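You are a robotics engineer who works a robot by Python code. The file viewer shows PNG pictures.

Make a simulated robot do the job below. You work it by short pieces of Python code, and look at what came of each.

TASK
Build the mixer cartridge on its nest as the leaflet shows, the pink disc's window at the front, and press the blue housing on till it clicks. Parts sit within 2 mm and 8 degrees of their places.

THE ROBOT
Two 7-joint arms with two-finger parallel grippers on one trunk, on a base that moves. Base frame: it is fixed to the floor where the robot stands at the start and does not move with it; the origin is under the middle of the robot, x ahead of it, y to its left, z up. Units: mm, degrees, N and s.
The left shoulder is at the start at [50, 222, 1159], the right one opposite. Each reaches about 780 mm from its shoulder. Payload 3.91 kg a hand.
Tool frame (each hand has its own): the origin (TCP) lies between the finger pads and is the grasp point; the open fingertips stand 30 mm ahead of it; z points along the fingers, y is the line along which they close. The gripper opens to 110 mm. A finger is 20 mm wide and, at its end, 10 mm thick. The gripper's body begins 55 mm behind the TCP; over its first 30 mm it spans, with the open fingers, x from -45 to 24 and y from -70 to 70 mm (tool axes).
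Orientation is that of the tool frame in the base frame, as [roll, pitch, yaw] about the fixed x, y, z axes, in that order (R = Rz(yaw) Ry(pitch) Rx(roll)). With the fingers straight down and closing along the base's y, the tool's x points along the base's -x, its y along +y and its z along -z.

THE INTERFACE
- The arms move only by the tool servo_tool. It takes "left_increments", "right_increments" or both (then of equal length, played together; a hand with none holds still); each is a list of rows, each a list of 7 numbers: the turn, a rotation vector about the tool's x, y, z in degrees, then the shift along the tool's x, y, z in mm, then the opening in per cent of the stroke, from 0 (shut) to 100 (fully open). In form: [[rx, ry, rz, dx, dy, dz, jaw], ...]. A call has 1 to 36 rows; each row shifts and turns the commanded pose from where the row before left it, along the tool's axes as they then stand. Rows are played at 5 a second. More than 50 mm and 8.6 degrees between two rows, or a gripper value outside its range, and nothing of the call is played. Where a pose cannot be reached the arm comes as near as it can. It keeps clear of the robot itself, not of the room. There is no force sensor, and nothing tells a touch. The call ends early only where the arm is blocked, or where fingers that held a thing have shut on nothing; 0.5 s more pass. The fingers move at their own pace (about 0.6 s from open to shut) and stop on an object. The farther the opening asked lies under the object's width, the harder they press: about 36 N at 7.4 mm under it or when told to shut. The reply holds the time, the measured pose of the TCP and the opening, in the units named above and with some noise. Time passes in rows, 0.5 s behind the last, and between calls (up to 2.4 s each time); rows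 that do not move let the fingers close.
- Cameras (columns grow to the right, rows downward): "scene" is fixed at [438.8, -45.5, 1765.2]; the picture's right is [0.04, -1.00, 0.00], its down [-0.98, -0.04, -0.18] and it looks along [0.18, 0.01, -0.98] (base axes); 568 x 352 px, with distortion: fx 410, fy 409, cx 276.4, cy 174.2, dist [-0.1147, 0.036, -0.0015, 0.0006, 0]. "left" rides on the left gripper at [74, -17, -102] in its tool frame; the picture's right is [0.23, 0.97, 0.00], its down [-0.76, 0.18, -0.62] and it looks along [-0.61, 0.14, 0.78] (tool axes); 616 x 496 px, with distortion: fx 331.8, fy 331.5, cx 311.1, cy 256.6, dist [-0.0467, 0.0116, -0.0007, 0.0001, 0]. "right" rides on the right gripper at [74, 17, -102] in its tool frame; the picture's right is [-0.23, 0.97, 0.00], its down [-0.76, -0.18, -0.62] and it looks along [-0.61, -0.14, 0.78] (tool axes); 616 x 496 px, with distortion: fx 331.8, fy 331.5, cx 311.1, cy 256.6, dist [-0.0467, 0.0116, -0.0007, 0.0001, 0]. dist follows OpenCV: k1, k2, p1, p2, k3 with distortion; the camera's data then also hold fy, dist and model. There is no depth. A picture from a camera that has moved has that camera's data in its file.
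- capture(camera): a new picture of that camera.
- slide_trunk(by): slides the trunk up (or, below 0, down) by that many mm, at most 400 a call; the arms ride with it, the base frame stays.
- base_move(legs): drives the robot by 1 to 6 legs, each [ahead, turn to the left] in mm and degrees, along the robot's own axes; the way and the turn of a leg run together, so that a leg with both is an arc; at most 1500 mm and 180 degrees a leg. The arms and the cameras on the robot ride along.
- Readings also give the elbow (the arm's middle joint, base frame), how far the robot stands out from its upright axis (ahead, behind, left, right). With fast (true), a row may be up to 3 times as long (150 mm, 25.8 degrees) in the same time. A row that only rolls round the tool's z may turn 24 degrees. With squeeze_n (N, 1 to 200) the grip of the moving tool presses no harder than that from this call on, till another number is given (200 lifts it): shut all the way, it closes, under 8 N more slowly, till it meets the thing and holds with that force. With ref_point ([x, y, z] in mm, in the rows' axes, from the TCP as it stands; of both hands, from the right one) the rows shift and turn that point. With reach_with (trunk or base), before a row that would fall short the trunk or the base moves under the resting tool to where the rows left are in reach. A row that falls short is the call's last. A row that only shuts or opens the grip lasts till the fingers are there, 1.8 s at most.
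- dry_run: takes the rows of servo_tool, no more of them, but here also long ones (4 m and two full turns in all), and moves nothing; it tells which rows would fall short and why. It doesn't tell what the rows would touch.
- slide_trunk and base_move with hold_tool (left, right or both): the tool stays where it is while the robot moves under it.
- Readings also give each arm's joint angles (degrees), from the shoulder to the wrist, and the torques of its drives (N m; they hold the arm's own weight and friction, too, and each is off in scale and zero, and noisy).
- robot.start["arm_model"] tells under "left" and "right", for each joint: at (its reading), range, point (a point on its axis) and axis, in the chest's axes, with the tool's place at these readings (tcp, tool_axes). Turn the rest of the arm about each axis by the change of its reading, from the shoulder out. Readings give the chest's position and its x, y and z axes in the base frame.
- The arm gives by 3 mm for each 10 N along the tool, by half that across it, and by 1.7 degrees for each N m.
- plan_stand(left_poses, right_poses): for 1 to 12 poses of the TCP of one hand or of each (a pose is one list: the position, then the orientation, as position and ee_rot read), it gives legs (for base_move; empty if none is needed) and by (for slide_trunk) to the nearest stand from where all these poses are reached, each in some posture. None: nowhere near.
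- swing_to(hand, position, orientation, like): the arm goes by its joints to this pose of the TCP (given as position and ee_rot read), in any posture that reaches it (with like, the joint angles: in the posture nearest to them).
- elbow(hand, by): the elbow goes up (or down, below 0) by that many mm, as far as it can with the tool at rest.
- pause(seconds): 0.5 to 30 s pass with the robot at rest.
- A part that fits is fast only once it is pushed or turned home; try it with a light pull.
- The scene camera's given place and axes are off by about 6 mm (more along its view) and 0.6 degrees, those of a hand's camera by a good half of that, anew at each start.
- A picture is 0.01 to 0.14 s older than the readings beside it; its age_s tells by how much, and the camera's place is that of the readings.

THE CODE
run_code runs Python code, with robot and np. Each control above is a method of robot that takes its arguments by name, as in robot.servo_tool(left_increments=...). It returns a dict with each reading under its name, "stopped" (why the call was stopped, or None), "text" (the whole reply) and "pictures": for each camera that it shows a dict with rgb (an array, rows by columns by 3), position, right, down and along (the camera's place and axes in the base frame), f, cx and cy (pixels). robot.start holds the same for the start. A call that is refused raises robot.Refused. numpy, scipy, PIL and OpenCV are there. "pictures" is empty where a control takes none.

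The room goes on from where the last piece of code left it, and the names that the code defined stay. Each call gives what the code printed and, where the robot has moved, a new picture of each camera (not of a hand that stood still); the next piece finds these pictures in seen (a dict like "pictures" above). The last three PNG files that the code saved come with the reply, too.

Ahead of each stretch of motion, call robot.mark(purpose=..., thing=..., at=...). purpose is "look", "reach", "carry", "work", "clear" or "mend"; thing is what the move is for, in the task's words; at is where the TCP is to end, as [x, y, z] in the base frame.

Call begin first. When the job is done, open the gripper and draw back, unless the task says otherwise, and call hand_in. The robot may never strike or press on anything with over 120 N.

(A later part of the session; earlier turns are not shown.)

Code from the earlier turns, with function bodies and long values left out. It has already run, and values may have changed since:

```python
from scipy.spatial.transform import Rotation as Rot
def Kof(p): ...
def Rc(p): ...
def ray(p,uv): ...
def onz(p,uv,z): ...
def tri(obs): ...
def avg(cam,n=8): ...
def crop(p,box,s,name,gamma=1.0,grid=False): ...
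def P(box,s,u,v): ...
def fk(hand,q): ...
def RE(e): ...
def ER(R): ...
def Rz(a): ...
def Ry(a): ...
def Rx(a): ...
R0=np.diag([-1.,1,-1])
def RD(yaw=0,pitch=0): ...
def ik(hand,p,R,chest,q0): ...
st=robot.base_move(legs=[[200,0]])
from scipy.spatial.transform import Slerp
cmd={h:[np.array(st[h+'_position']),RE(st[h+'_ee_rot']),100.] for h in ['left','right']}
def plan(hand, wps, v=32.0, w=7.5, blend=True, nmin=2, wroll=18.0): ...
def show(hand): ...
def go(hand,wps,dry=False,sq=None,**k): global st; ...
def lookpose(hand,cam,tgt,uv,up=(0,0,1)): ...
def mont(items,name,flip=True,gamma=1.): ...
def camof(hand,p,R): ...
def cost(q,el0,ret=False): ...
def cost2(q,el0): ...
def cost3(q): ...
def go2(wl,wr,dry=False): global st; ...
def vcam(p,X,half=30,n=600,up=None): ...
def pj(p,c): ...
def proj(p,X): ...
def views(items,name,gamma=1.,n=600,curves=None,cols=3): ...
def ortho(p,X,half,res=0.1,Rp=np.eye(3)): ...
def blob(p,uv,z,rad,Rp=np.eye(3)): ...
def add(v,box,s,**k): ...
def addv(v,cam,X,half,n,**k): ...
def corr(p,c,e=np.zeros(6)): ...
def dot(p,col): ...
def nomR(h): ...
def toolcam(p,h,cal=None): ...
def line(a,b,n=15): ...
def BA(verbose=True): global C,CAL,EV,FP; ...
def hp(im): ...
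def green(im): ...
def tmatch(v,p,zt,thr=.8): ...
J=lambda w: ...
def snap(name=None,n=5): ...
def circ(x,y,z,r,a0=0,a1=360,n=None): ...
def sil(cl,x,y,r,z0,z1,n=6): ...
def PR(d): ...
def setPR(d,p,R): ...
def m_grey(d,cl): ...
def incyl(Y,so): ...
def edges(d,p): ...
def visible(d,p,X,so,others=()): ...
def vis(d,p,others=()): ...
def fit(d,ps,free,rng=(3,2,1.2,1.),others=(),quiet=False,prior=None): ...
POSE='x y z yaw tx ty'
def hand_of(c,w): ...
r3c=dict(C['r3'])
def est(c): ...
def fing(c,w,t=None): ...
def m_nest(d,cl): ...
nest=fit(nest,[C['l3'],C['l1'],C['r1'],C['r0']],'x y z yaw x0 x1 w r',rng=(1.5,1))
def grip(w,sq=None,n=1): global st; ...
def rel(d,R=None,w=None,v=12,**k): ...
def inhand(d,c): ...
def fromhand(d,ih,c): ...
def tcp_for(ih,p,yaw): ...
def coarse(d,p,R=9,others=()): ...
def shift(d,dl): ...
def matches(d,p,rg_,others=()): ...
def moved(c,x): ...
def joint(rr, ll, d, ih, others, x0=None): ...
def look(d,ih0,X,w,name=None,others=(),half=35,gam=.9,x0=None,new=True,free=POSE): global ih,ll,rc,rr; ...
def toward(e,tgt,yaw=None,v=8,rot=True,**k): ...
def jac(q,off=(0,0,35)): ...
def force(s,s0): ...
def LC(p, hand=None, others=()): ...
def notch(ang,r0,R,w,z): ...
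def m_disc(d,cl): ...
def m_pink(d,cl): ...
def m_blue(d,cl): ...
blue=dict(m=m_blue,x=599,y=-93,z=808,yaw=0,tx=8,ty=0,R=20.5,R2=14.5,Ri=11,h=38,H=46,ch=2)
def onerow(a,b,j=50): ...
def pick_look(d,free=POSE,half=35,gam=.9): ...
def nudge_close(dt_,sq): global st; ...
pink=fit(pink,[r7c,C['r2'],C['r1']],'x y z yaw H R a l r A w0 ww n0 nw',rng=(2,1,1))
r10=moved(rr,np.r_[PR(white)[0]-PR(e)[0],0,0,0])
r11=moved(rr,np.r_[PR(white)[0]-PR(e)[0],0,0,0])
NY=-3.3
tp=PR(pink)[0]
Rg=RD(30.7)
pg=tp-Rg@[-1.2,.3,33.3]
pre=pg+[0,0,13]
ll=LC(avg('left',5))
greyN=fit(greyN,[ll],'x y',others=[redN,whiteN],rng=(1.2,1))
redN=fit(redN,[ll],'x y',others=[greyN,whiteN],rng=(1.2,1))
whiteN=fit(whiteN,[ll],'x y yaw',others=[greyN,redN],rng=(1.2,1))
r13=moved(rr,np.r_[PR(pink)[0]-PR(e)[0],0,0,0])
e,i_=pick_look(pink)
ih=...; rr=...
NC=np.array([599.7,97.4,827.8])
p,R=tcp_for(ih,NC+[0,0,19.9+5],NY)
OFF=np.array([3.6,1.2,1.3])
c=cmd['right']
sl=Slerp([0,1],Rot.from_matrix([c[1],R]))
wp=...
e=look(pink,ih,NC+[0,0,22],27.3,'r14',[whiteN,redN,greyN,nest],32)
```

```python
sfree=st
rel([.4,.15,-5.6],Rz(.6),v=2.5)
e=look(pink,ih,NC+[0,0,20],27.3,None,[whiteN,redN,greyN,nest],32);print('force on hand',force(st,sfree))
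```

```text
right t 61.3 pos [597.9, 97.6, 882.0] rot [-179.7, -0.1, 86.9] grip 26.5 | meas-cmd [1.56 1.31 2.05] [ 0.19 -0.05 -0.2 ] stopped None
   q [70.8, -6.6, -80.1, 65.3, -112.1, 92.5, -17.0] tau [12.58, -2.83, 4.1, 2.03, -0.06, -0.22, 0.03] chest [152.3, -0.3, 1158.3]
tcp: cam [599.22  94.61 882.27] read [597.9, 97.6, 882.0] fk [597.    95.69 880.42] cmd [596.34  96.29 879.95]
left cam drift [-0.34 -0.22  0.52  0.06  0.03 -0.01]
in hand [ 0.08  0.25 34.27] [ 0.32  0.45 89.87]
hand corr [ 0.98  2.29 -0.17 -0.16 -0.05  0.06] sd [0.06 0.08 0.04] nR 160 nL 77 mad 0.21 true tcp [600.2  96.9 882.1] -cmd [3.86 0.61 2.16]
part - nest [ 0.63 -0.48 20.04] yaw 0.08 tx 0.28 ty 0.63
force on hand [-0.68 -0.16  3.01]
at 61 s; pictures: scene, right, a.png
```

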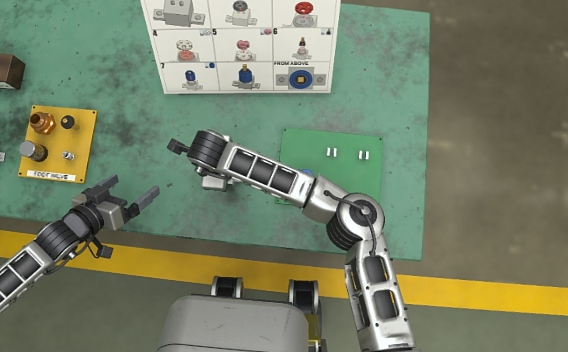

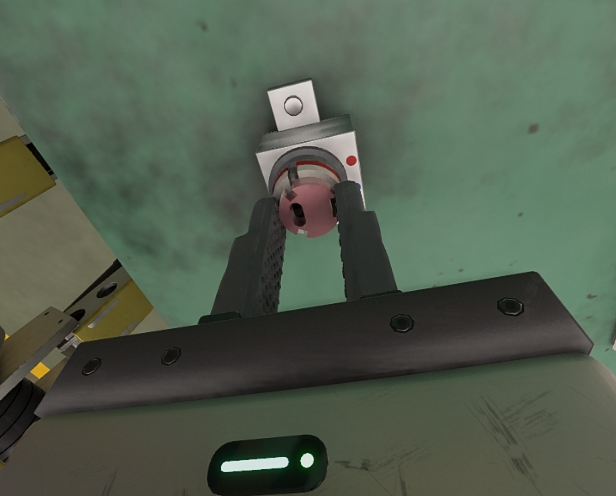

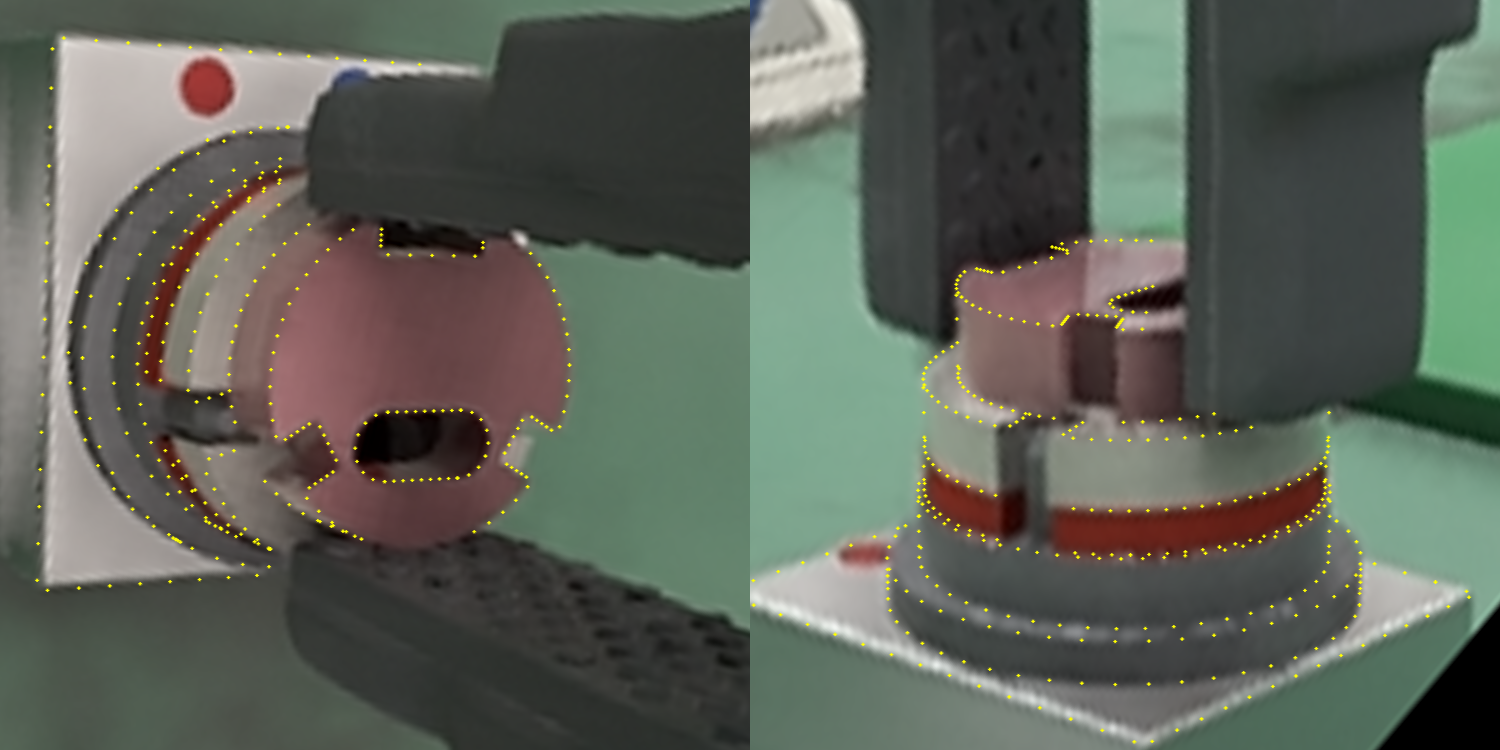

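```python
rel([-.5,.35,.3],nmin=1)
robot.mark(purpose='clear',thing='pink disc',at=[599,97,905])
grip(40)
rr=snap();hand_of(rr,40);ll=LC(avg('left',5))
pinkN=dict(pink);pinkN.update(x=NC[0],y=NC[1],z=NC[2]+19.95,yaw=NY,tx=0,ty=0)
rc=joint(rr,ll,None,None,[greyN,redN,whiteN,pinkN],x0=cmd['right'][0]+[3.7,.7,1.8]-rr['tcp'])
pinkN=fit(pinkN,[rc,ll],'x y yaw',others=[whiteN]);w2=fit(whiteN,[rc,ll],'x y yaw',others=[pinkN,redN])
views([(p,NC+[0,0,20],30,[vis(pinkN,p,[whiteN]),vis(whiteN,p,[pinkN])]) for p in (rc,ll)],'a.png',.8,750)
def m_drv(d,cl):
    R,R2,L,h1,h2,H,s,c1,c2=[d[k] for k in 'R R2 L h1 h2 H s c1 c2'.split()]
    c=[circ(0,0,L,R),circ(0,0,h1,R-c1),circ(0,0,h1,R2),circ(0,0,h2-c2,R2),circ(0,0,h2,R2-c2),circ(d['dr'],0,h1,1.4,n=12)]
    c+=sil(cl,0,0,R,L+.7,h1-1.2,4)+sil(cl,0,0,R2,h1+1,h2-c2-1,10)
    q=[(s,s),(-s,s),(-s,-s),(s,-s)];nr=[(0,1),(-1,0),(0,-1),(1,0)];fv=[np.dot(cl[:2],n)>s for n in nr]
    for i in range(4):
        a,b=np.array(q[i]),np.array(q[(i+1)%4]);c.append(line((*(a*.9+b*.1),H),(*(a*.1+b*.9),H),10))
        k=1 if (fv[i] or fv[i-1]) else .3
        c.append(line((*(a*k),h2+2),(*(a*k),H-2),10))
    return c,[(0,0,R,L,h1-c1),(0,0,R-c1,L,h1),(0,0,R2,L,h2-c2),(0,0,R2-c2,L,h2),(0,0,s*1.2,L,H-.2)]
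print(tri([(r10,(461,107)),(r11,(476,135)),(C['r2'],(271,40))]),tri([(r10,(404,112)),(r11,(411,131)),(r13,(580,29))]))
```

```text
right t 61.8 pos [597.8, 97.6, 882.1] rot [-179.7, -0.1, 86.9] grip 26.5 | meas-cmd [1.96 0.96 1.85] [ 0.19 -0.05 -0.2 ] stopped None
   q [70.8, -6.6, -80.1, 65.4, -112.1, 92.5, -17.0] tau [13.23, -2.61, 4.94, 2.34, 0.03, -0.05, 0.05] chest [152.4, -0.3, 1158.2]
right t 62.4 pos [595.8, 95.0, 883.4] rot [-179.7, -0.1, 86.9] grip 40.2 | meas-cmd [-0.04 -1.64  3.15] [ 0.19 -0.05 -0.2 ] stopped None
   q [70.9, -6.6, -80.1, 65.5, -112.0, 92.6, -16.9] tau [13.89, -2.74, 5.05, 2.29, -0.02, -0.02, 0.06] chest [152.4, -0.3, 1158.2]
tcp: cam [599.24  95.32 882.46] read [595.8, 95.0, 883.4] fk [596.41  96.08 881.39] cmd [595.84  96.64 880.25]
left cam drift [-0.27 -0.16  0.48  0.05  0.04 -0.01]
hand corr [-0.46  1.99  0.3  -0.77 -1.65  0.06] sd [0.08 0.13 0.17] nR 332 nL 0 mad 0.20 true tcp [598.78  97.31 882.77] -cmd [2.94 0.67 2.52]
x=599.75(0.02) y=97.31(0.02) yaw=-3.47(0.13) | n [152, 111] mad 0.10
x=599.52(0.03) y=97.42(0.03) yaw=-5.40(0.37) | n [79, 63] mad 0.15
(array([ 559.13, -153.76,  853.95]), [array([-1.8,  3.2]), array([-0.7,  1.8]), array([ 1. , -3.2])]) (array([ 566.68, -163.29,  817.54]), [array([-0.3, -0. ]), array([0.5, 0.1]), array([-0.1, -0.1])])
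at 62 s; pictures: scene, right, a.png
```

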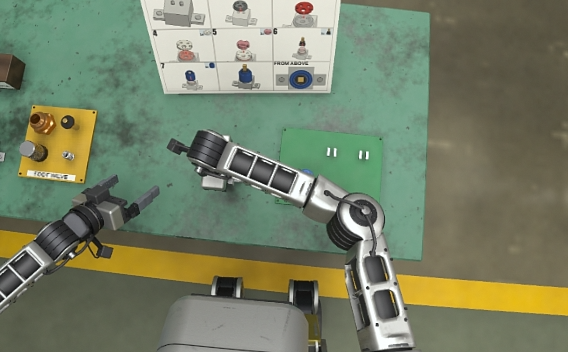

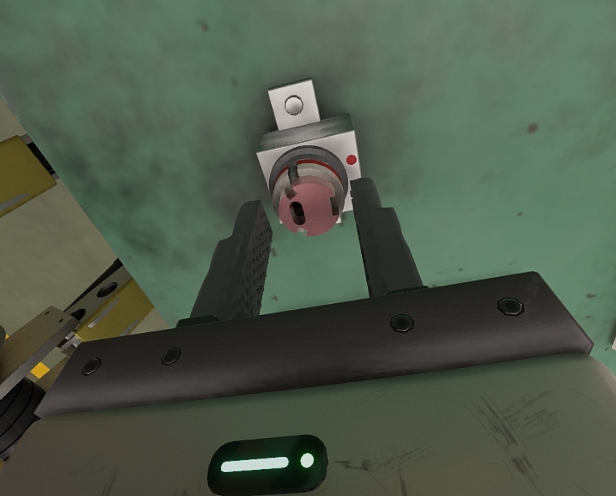

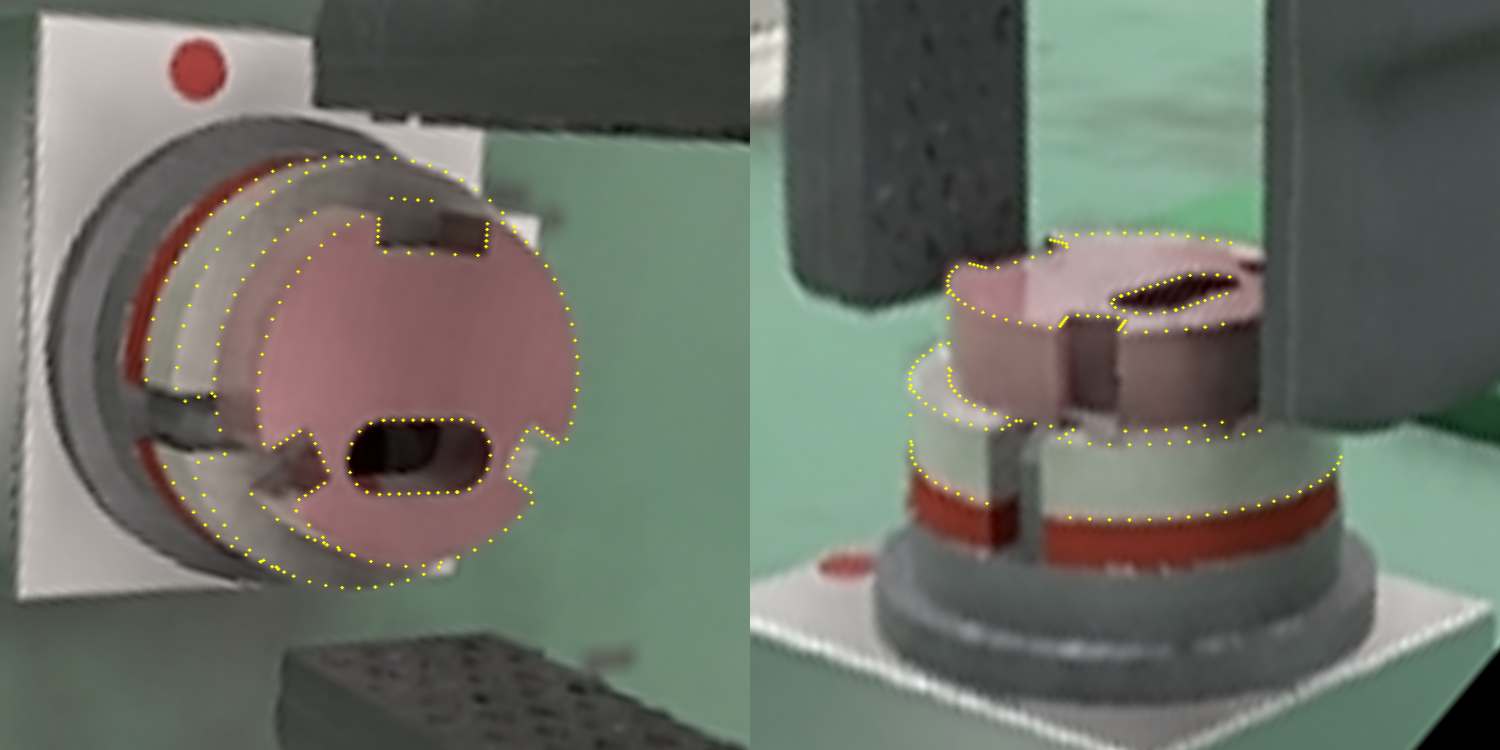

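```python
drv=dict(m=m_drv,x=558,y=-155.3,z=805.6,yaw=-42,tx=0,ty=0,R=14,R2=10,L=7,h1=12,h2=31,H=53,s=5,c1=.8,c2=2,dr=11.8)
print(tri([(r10,(461,107)),(r11,(476,135))]))
ps=[r10,r11,r13]
drv=fit(drv,ps,'x y yaw H h2',rng=(5,4,3,2));drv=fit(drv,ps,'x y yaw R R2 L h1 h2 H s c1 c2 dr',rng=(2,1.5,1,1))
d0=dict(drv);d0.update(x=606,y=-153);d0=fit(coarse(d0,C['r1']),[C['r1'],C['r0'],C['l1']],'x y yaw',rng=(2,1));d0=fit(d0,[C['r1'],C['r0'],C['l1']],'x y yaw H h2 h1 L',rng=(1,1))
views([(p,PR(drv)[0]+[0,0,22],35,[vis(drv,p)]) for p in ps]+[(C[k],PR(d0)[0]+[0,0,22],35,[vis(d0,C[k])]) for k in ['r1','r0','l1']],'a.png',.6,520)
blue.update(x=596,y=-92.4,z=805.6,tx=0,ty=0,H=44,h=36,R=21,Ri=11.3)
pb=[C['r2'],C['r0'],C['l1'],r3c,r10,r11]
blue=fit(blue,pb,'x y R H h',rng=(4,3,2));blue=fit(blue,pb,'x y z tx ty R R2 Ri h H ch',rng=(2,1.5,1,1))
views([(p,PR(blue)[0]+[0,0,22],38,[vis(blue,p)]) for p in pb],'b.png',.7,520)
```

```text
(array([ 557.71, -154.08,  855.94]), [array([-0.8,  0.5]), array([ 0.9, -0.5])])
x=557.43(0.03) y=-155.60(0.03) yaw=-41.88(0.23) H=51.97(0.10) h2=34.30(0.15) | n [148, 135, 24] mad 0.44
x=557.87(0.03) y=-155.10(0.03) yaw=-43.03(0.24) R=14.31(0.03) R2=10.22(0.03) L=4.23(0.32) h1=11.10(0.06) h2=32.59(0.21) H=50.88(0.10) s=4.93(0.03) c1=1.03(0.04) c2=2.03(0.06) dr=11.89(0.04) | n [112, 103, 44] mad 0.20
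x=606.15(0.05) y=-153.26(0.04) yaw=-43.05(0.73) | n [202, 203, 123] mad 0.32
x=605.89(0.06) y=-153.32(0.04) yaw=-43.38(0.73) H=51.91(0.12) h2=32.28(0.18) h1=9.23(0.18) L=4.67(0.16) | n [212, 217, 124] mad 0.22
x=596.50(0.02) y=-92.64(0.02) R=20.47(0.01) H=44.57(0.04) h=34.68(0.05) | n [254, 205, 228, 82, 121, 78] mad 0.27
x=596.48(0.05) y=-92.63(0.04) z=805.68(0.08) tx=0.10(0.06) ty=-0.14(0.07) R=20.45(0.02) R2=14.47(0.02) Ri=11.45(0.02) h=34.55(0.09) H=44.58(0.10) ch=1.48(0.03) | n [218, 215, 232, 94, 106, 70] mad 0.18
at 62 s; pictures: a.png, b.png
```

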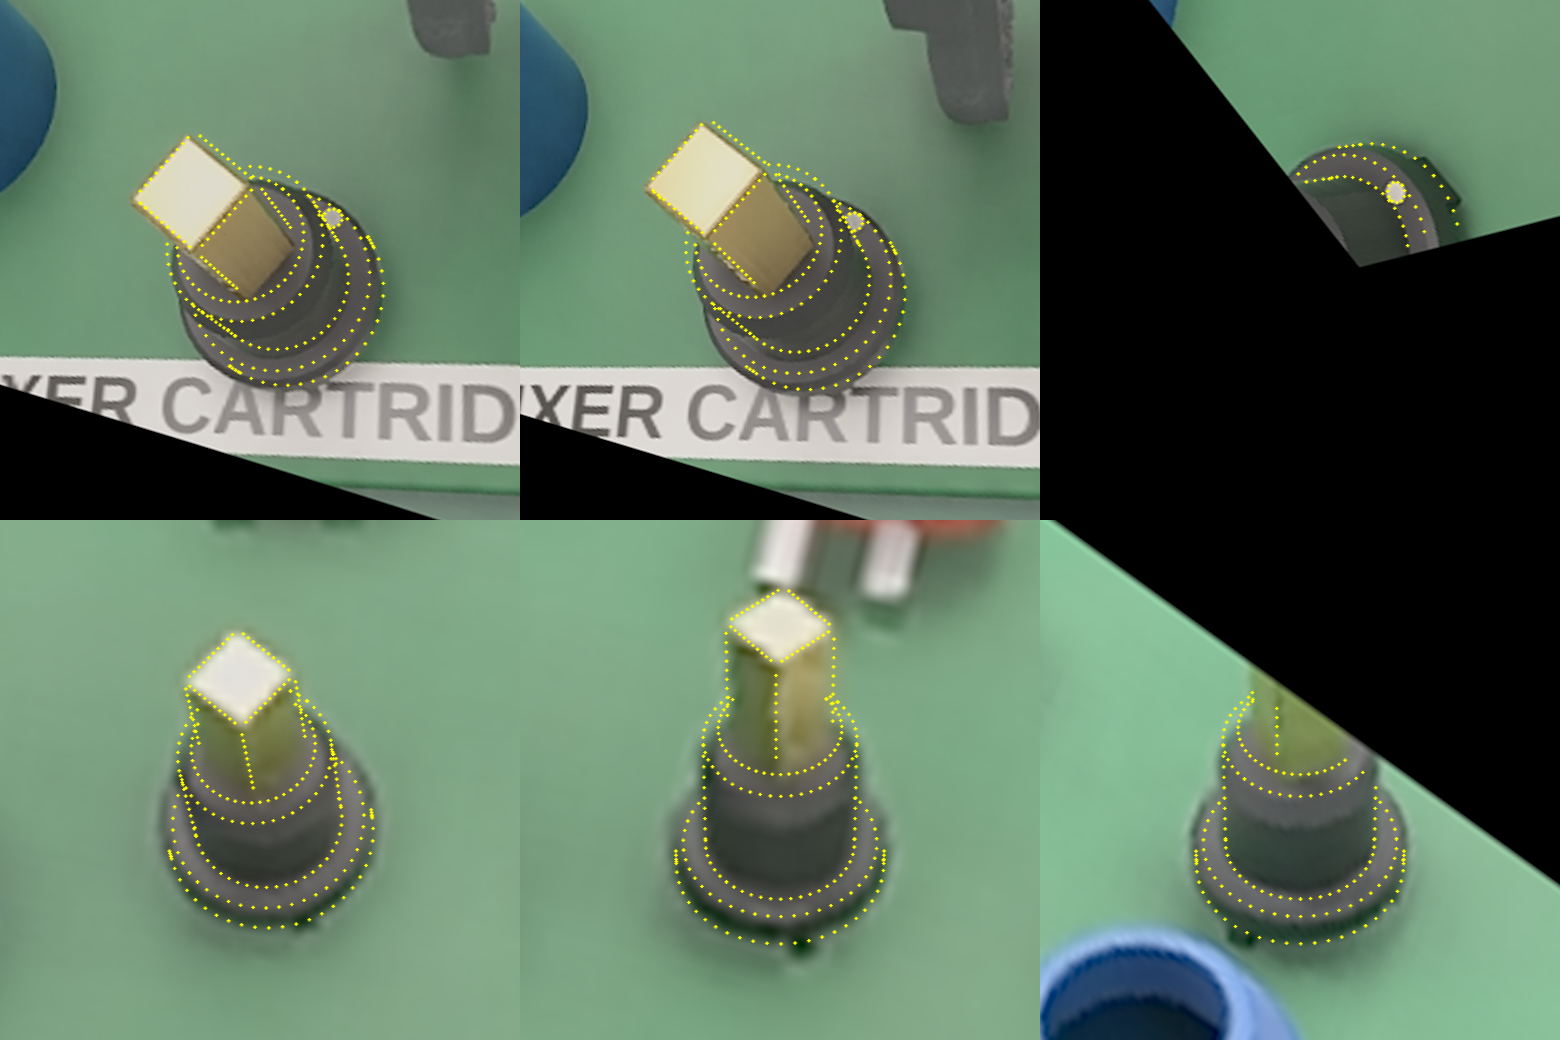

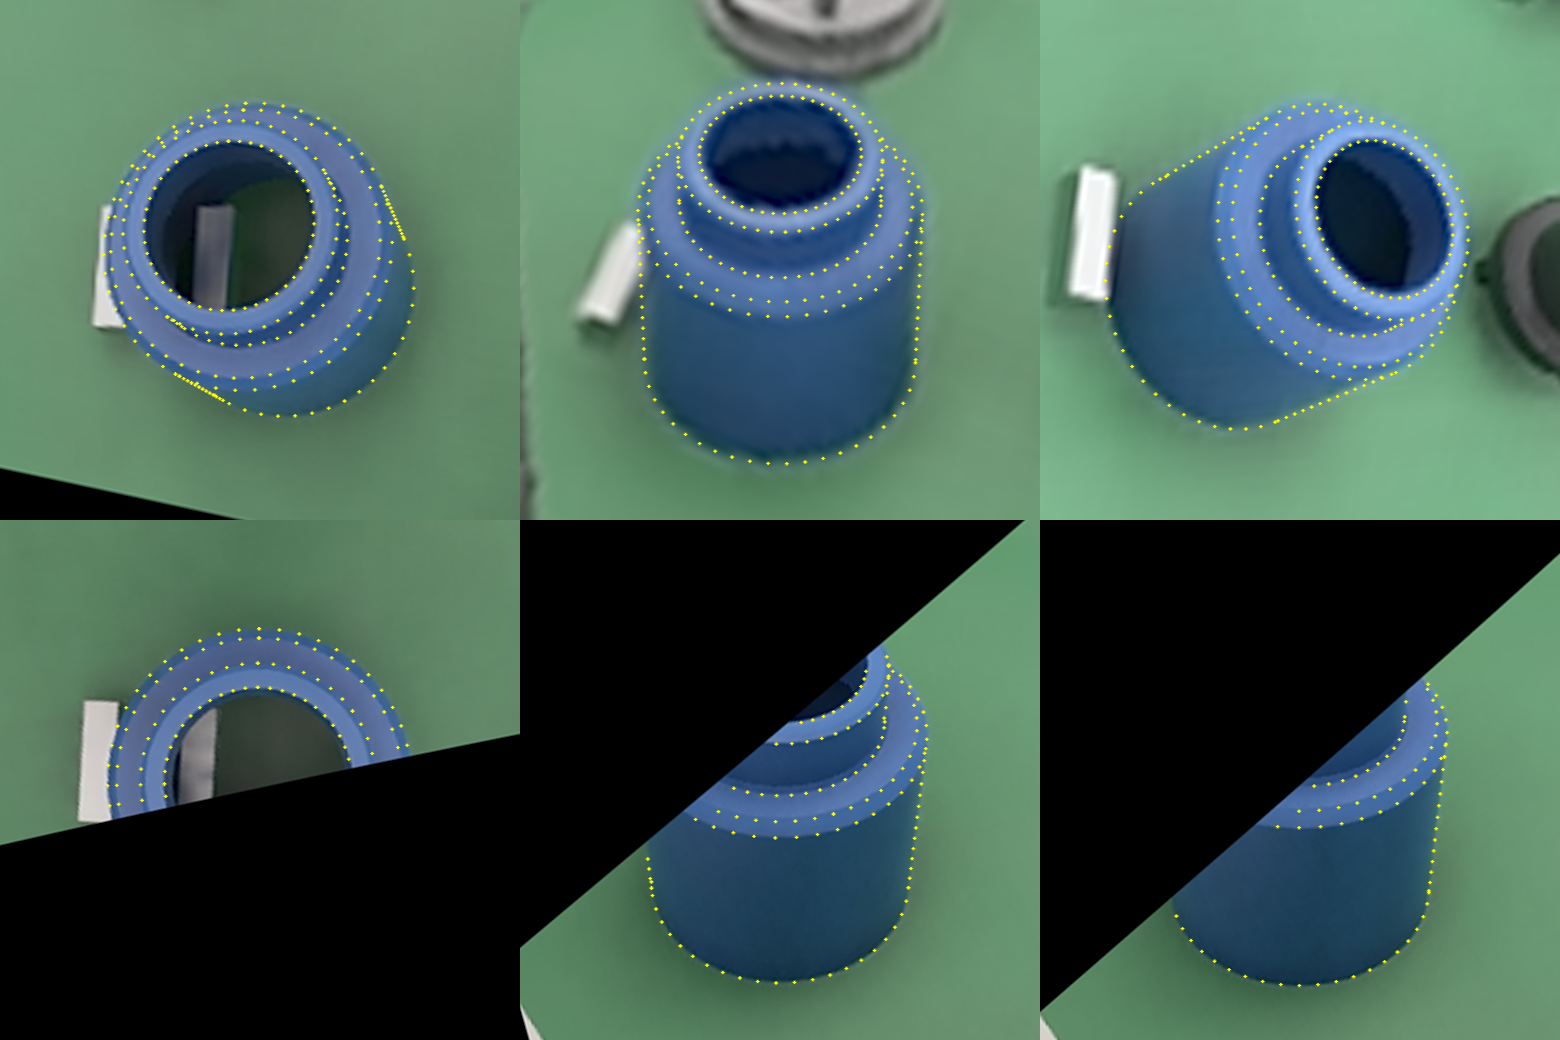

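```python
drv.update(x=557.3,y=-154.3,H=51.3,h2=28,c2=2.3,h1=10,L=5.5,R=14.3,R2=10.5,s=5,c1=1)
drv=fit(drv,ps,'x y yaw H h2 h1',rng=(2,2,1.5));drv=fit(drv,ps,'x y yaw R R2 L h1 h2 H s c1 c2 dr',rng=(1.5,1,1))
td=PR(drv)[0];Rg=RD(-43);pg=td-Rg@[-1.2,0,63];pre=pg+[0,0,26]
c=cmd['right'];OFF=np.array([2.4,-.6,2.2]);sl=Slerp([0,1],Rot.from_matrix([c[1],Rg]))
robot.mark(purpose='reach',thing='black driver with brass stem',at=pg.round().tolist())
wp=[(c[0]+[0,0,20],c[1],J(40),20),(c[0]+[-4,-28,34],sl(.1).as_matrix(),J(40)),(pre-OFF+[4,20,17],sl(.95).as_matrix(),J(34)),(pre-OFF,Rg,J(34),16)]
go('right',wp)
rr=snap('r15');hand_of(rr,34);e,i_=pick_look(drv,'x y z yaw');ll=LC(avg('left',5));l_pink=ll
pinkN=fit(pinkN,[ll],'x y yaw',others=[whiteN],rng=(1.2,1))
views([(rr,td+[0,0,25],35,[vis(e,rr)]),(r11,td+[0,0,25],35,[vis(drv,r11)]),(ll,NC+[0,0,16],30,[vis(pinkN,ll)])],'a.png',.7,560)
```

```text
x=556.94(0.03) y=-154.39(0.03) yaw=-38.27(0.23) H=52.18(0.10) h2=29.58(0.16) h1=9.33(0.08) | n [142, 134, 40] mad 0.33
x=557.23(0.02) y=-154.53(0.02) yaw=-42.46(0.19) R=14.87(0.02) R2=10.88(0.02) L=4.96(0.20) h1=10.80(0.07) h2=27.61(0.09) H=51.40(0.07) s=4.72(0.01) c1=0.96(0.03) c2=2.01(0.03) dr=12.55(0.05) | n [195, 151, 50] mad 0.16
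right t 65.2 pos [555.1, -153.0, 894.5] rot [179.7, -0.3, 136.6] grip 34.3 | meas-cmd [1.14 0.11 2.1 ] [ 0.42  0.01 -0.4 ] stopped None
   q [68.4, 42.9, -78.5, 110.8, -105.8, 92.0, -70.6] tau [10.86, 0.63, 5.39, 1.38, -0.08, -0.1, 0.01] chest [152.4, -0.3, 1158.5]
tcp: cam [ 556.7  -153.56  893.8 ] read [555.1, -153.0, 894.5] fk [ 553.87 -154.52  892.99] cmd [ 553.96 -153.11  892.4 ]
x=558.08(0.07) y=-154.82(0.09) z=804.88(0.24) yaw=-42.76(0.55) | n [200] mad 0.12
in tool [-2.15 -0.32 88.91] [-0.23 -0.18  0.48]
left cam drift [-0.29 -0.14  0.41  0.05  0.03 -0.02]
x=599.93(0.05) y=97.39(0.06) yaw=-2.33(0.32) | n [157] mad 0.10
at 65 s; pictures: scene, right, a.png
```

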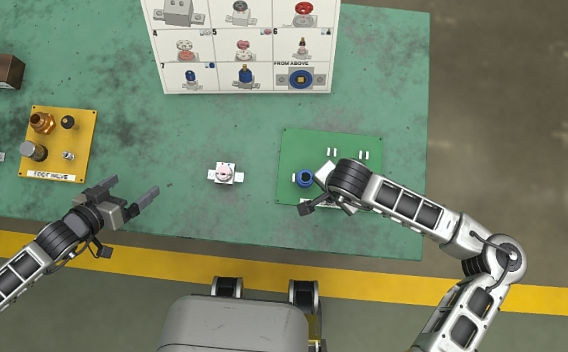

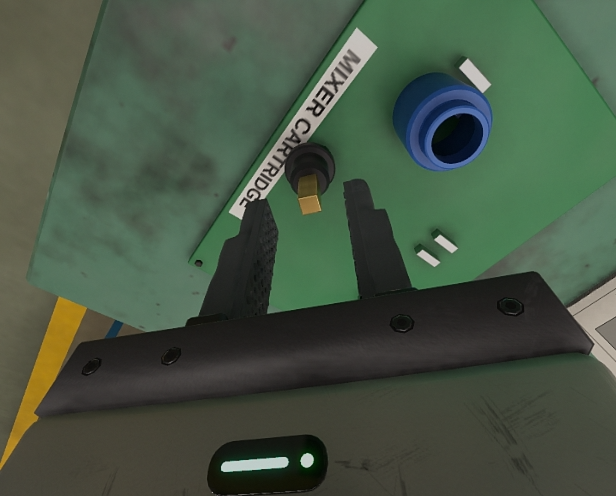

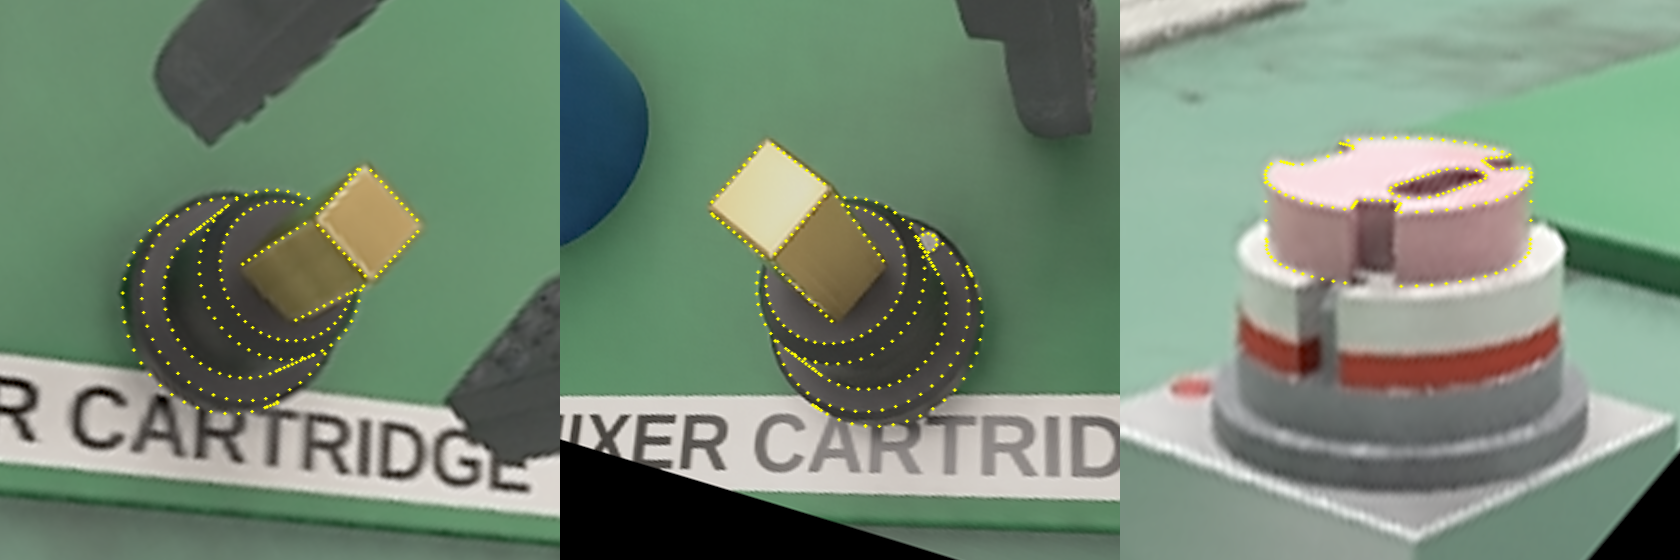

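```python
r15=moved(rr,np.r_[td-PR(e)[0],0,0,0])
rel(rr['R']@(i_[0]-[-1.2,-.15,63]),Rz(.4),w=24,v=12)
grip(0,25)
rr=snap();hand_of(rr,10);e=fit(coarse(drv,rr),[rr],POSE,prior=dict(tx=1,ty=1));ih=inhand(e,rr);print(ih[0],ER(R0@ih[1]))
views([(rr,td+[0,0,25],35,[vis(e,rr)])],'a.png',.7,700)
```

```text
right t 66.3 pos [557.2, -151.9, 866.4] rot [180.0, -0.2, 137.1] grip 25.4 | meas-cmd [ 2.66  1.85 -0.09] [ 0.14  0.15 -0.3 ] stopped None
   q [65.9, 42.1, -80.2, 108.7, -108.7, 89.1, -71.9] tau [10.93, 0.74, 5.34, 2.28, -0.09, -0.1, 0.13] chest [152.4, -0.3, 1158.5]
right t 67.4 pos [557.0, -152.0, 866.2] rot [179.9, -0.2, 137.6] grip 8.9 | meas-cmd [ 2.46  1.75 -0.29] [0.21 0.08 0.2 ] stopped None
   q [65.9, 42.2, -80.3, 108.7, -108.7, 89.1, -72.3] tau [11.36, 0.08, 5.5, 1.89, 0.0, -0.01, 0.07] chest [152.4, -0.3, 1158.5]
tcp: cam [ 557.67 -152.99  866.97] read [557.0, -152.0, 866.2] fk [ 555.08 -153.9   865.84] cmd [ 554.54 -153.75  866.49]
x=554.01(0.14) y=-151.30(0.30) z=805.11(0.87) yaw=-45.64(4.37) tx=-0.03(0.23) ty=-2.38(0.29) | n [62] mad 0.15
[ 3.61 -1.46 61.87] [ 1.49 -1.91 -3.18]
at 67 s; pictures: scene, right, a.png
```

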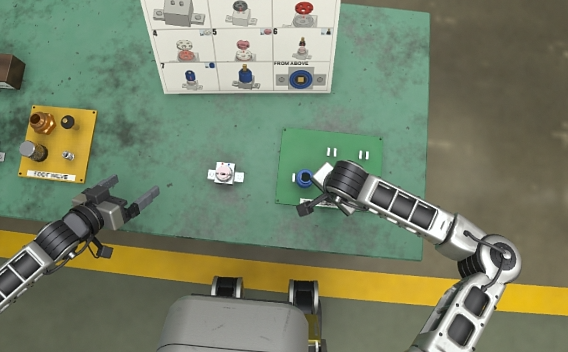

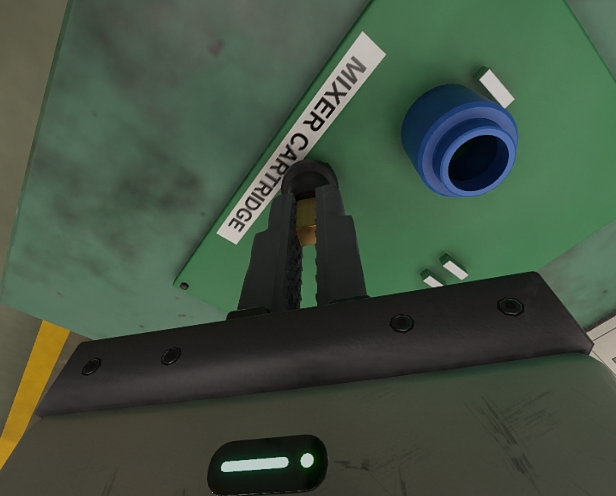

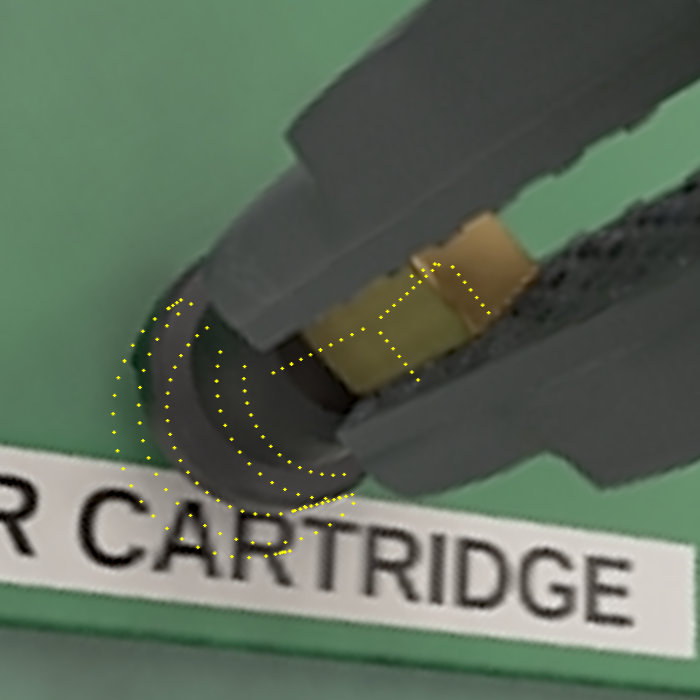

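```python
rb_=moved(rr,np.r_[PR(blue)[0]-PR(fit(coarse(blue,rr),[rr],'x y z'))[0],0,0,0]);print('by housing',inhand(drv,rb_)[0])
e=fit(fromhand(drv,(np.array([-1.2,-.15,62.3]),R0),rr),[rr],'x y z',rng=(2,1.2,1));ih=inhand(e,rr);print(ih[0],ER(R0@ih[1]))
views([(rr,td+[0,0,25],35,[vis(e,rr)])],'b.png',.7,600)
if abs(ih[0][0]+1.2)<2 and abs(ih[0][1])<.8 and abs(ih[0][2]-62.5)<2:
    PC=PR(pinkN)[0]*[1,1,0]+[0,0,NC[2]]
    p,R=tcp_for(ih,PC+[0,0,28+6],-3.1);print(p,ER(R))
    OFF=np.array([3,-.3,1.6]);c=cmd['right'];sl=Slerp([0,1],Rot.from_matrix([c[1],R]))
    robot.mark(purpose='carry',thing='black driver with brass stem',at=(p-[0,0,11]).round().tolist())
    wp=[(c[0]+[0,0,45],c[1],0,25),(c[0]+[0,28,72],sl(.1).as_matrix(),0),(p-OFF+[-3,-18,16],sl(.95).as_matrix(),0),(p-OFF,R,0,12)]
    go('right',wp)
    e=look(drv,ih,NC+[0,0,32],10,'r16',[pinkN,whiteN,redN,greyN,nest],38,gam=.7,free='x y z')
```

```text
x=596.52(0.05) y=-92.79(0.01) z=805.79(0.09) | n [219] mad 0.11
by housing [-1.07 -1.75 61.25]
x=558.33(0.08) y=-153.23(0.12) z=806.42(0.26) | n [68] mad 0.07
[-0.87  0.05 60.55] [-0. -0. -0.]
[599.05  97.39 922.35] [180.   -0.  176.9]
right t 70.3 pos [595.9, 98.4, 921.0] rot [-179.8, 0.2, 176.9] grip 8.9 | meas-cmd [-0.15  0.71  0.25] [-0.21 -0.19 -0.  ] stopped None
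   q [78.5, -6.2, -83.8, 67.4, -103.6, 92.5, -104.2] tau [14.17, -2.26, 5.18, 1.28, -0.08, -0.07, 0.03] chest [152.4, -0.3, 1158.5]
tcp: cam [596.45  97.5  921.51] read [595.9, 98.4, 921.0] fk [595.31  98.01 919.36] cmd [596.05  97.69 920.75]
left cam drift [-0.29 -0.22  0.47  0.06  0.03 -0.01]
in hand [-1.39 -0.11 61.67] [-0.  0. -0.]
hand corr [ 0.96  0.69 -0.21 -0.09 -0.11  0.02] sd [0.08 0.1  0.04] nR 244 nL 120 mad 0.19 true tcp [597.4   98.18 921.31] -cmd [1.35 0.5  0.56]
part - nest [-0.6   0.31 31.85] yaw 0.30 tx -0.27 ty -0.30
at 70 s; pictures: scene, right, b.png, a.png
```

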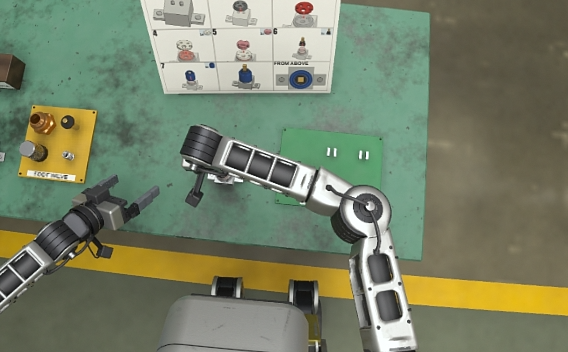

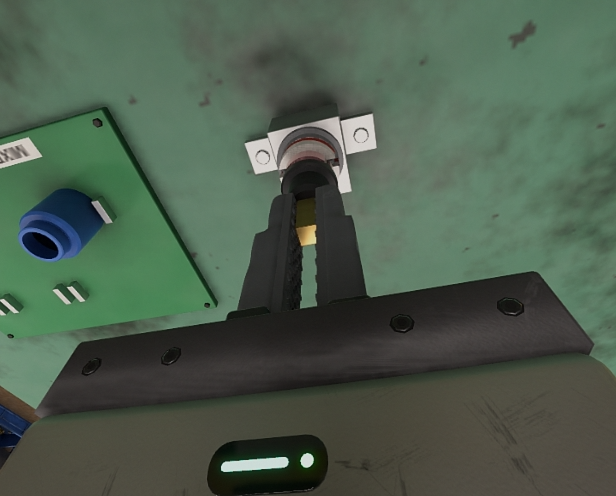

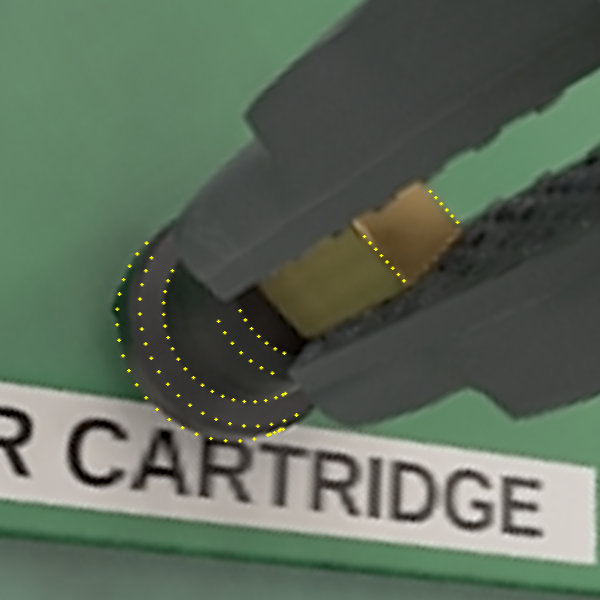

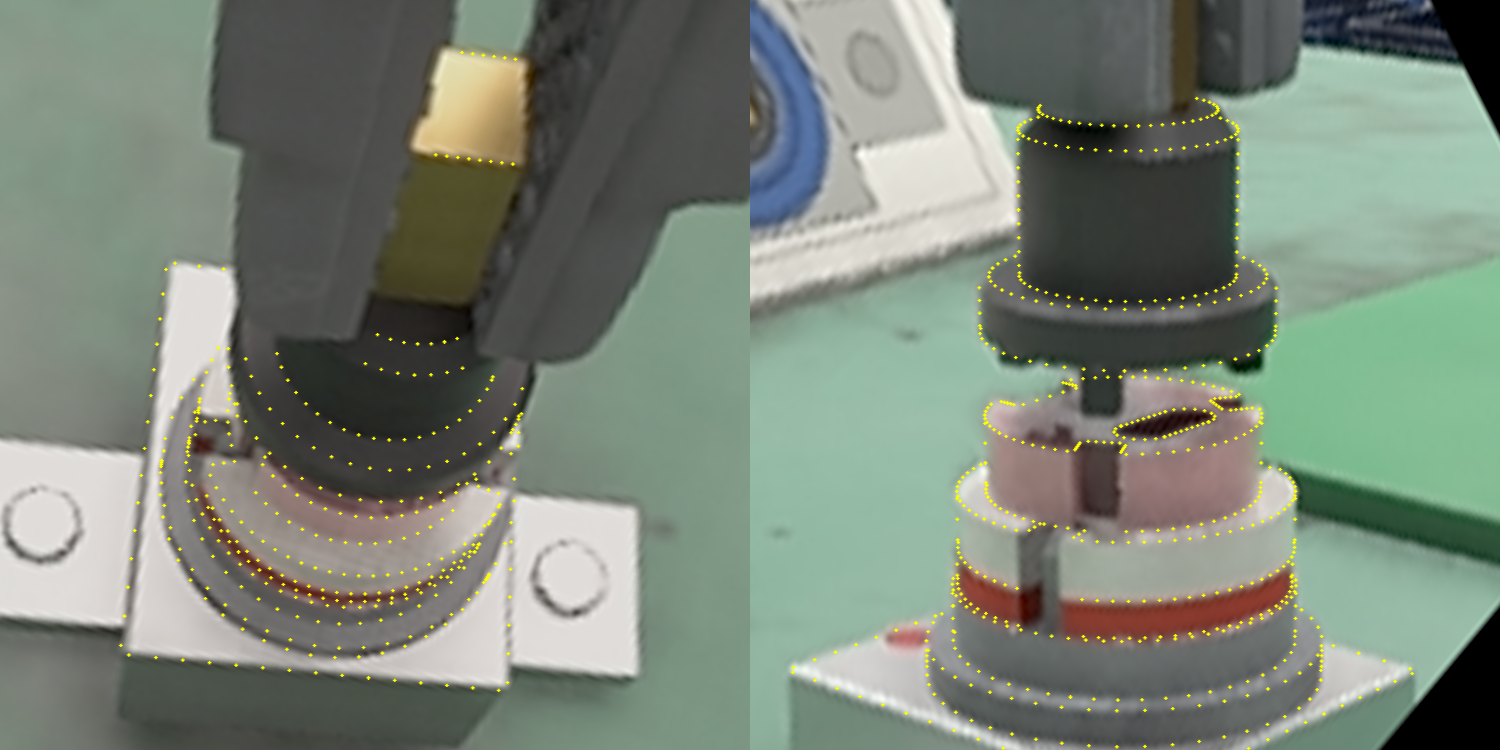

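```python
rel([.7,-.3,-2.8],v=2)
e=look(drv,ih,NC+[0,0,28],10,None,[pinkN,whiteN,redN,greyN],24,gam=.7,free='x y z');print('vs pink',PR(e)[0]-PR(pinkN)[0]);_=fit(pinkN,[ll],'x y',others=[whiteN,e],rng=(1.2,1))
```

```text
right t 71.0 pos [598.0, 98.5, 919.4] rot [-179.8, 0.2, 176.9] grip 8.9 | meas-cmd [1.25 1.11 1.45] [-0.21 -0.19 -0.  ] stopped None
   q [78.4, -6.2, -83.9, 66.9, -103.7, 92.1, -104.6] tau [13.51, -2.7, 5.06, 1.63, -0.03, -0.04, 0.06] chest [152.5, -0.3, 1158.5]
tcp: cam [598.83  96.72 917.89] read [598.0, 98.5, 919.4] fk [597.75  97.67 917.61] cmd [596.75  97.39 917.95]
left cam drift [-0.28 -0.2   0.43  0.07  0.04 -0.01]
in hand [-1.3  -0.1  61.55] [ 0.  0. -0.]
hand corr [ 0.97  1.14  1.03 -0.08 -0.11 -0.02] sd [0.08 0.09 0.04] nR 225 nL 128 mad 0.18 true tcp [599.8   97.86 918.92] -cmd [3.05 0.47 0.97]
part - nest [ 1.79  0.03 29.58] yaw 0.16 tx -0.24 ty -0.37
vs pink [1.56 0.04 9.63]
x=599.92(0.06) y=97.16(0.07) | n [121] mad 0.17
at 71 s; pictures: scene, a.png
```

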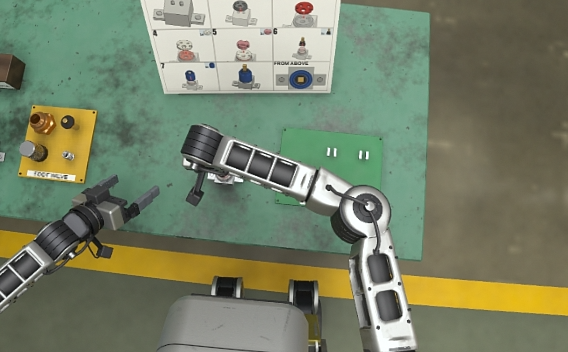

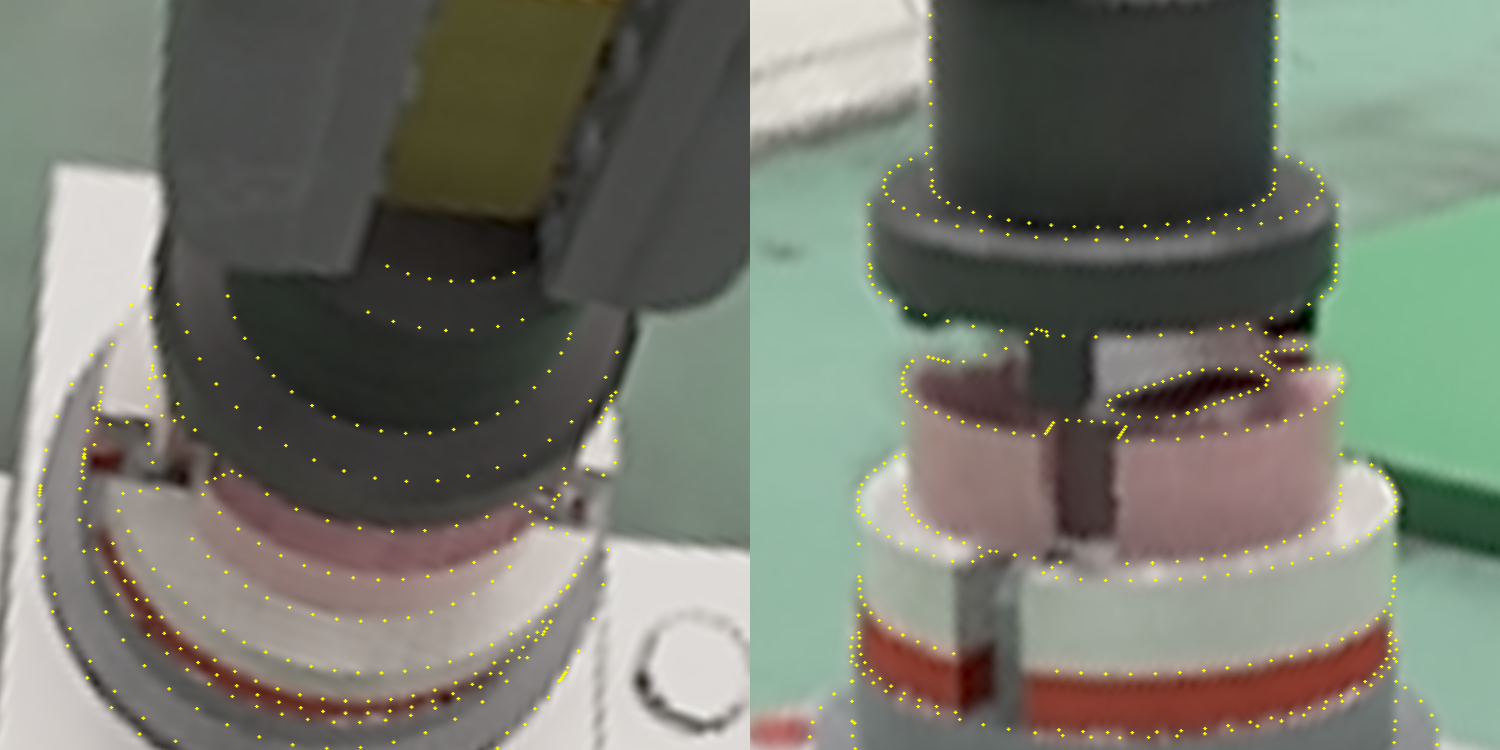

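```python
e=look(drv,ih,NC+[0,0,28],10,None,[pinkN,whiteN,redN,greyN],24,gam=.7,free='x y z');d=PR(e)[0]-PR(pinkN)[0];print('vs pink',d)
rel([-d[0]*.7,-.1,-.3],nmin=1)
e=look(drv,ih,NC+[0,0,28],10,None,[pinkN,whiteN,redN,greyN],24,gam=.7,free='x y z');print('vs pink',PR(e)[0]-PR(pinkN)[0])
```

```text
tcp: cam [598.83  96.72 917.89] read [598.0, 98.5, 919.4] fk [597.75  97.67 917.61] cmd [596.75  97.39 917.95]
left cam drift [-0.28 -0.2   0.43  0.06  0.04 -0.01]
in hand [-1.28 -0.11 61.52] [0. 0. 0.]
hand corr [ 1.    1.16  0.99 -0.09 -0.1  -0.02] sd [0.08 0.09 0.04] nR 229 nL 126 mad 0.18 true tcp [599.83  97.88 918.88] -cmd [3.07 0.49 0.93]
part - nest [ 1.78  0.03 29.57] yaw 0.17 tx -0.25 ty -0.36
vs pink [1.56 0.05 9.62]
right t 71.6 pos [597.3, 98.8, 917.9] rot [-179.9, 0.3, 176.9] grip 8.9 | meas-cmd [1.64 1.51 0.25] [-0.12 -0.29 -0.  ] stopped None
   q [78.4, -6.1, -83.9, 67.2, -103.8, 92.1, -104.3] tau [13.44, -1.77, 5.1, 1.72, -0.04, 0.04, 0.1] chest [152.4, -0.3, 1158.5]
tcp: cam [597.68  97.58 918.1 ] read [597.3, 98.8, 917.9] fk [597.24  97.55 917.86] cmd [595.66  97.29 917.65]
left cam drift [-0.29 -0.16  0.43  0.06  0.03 -0.01]
in hand [-1.32 -0.12 61.57] [0. 0. 0.]
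hand corr [ 0.9   0.52  0.85 -0.15 -0.11 -0.01] sd [0.08 0.1  0.04] nR 214 nL 122 mad 0.20 true tcp [598.58  98.1  918.96] -cmd [2.92 0.81 1.31]
part - nest [ 0.54  0.3  29.59] yaw 0.22 tx -0.19 ty -0.33
vs pink [0.32 0.32 9.64]
at 72 s; pictures: scene, a.png
```

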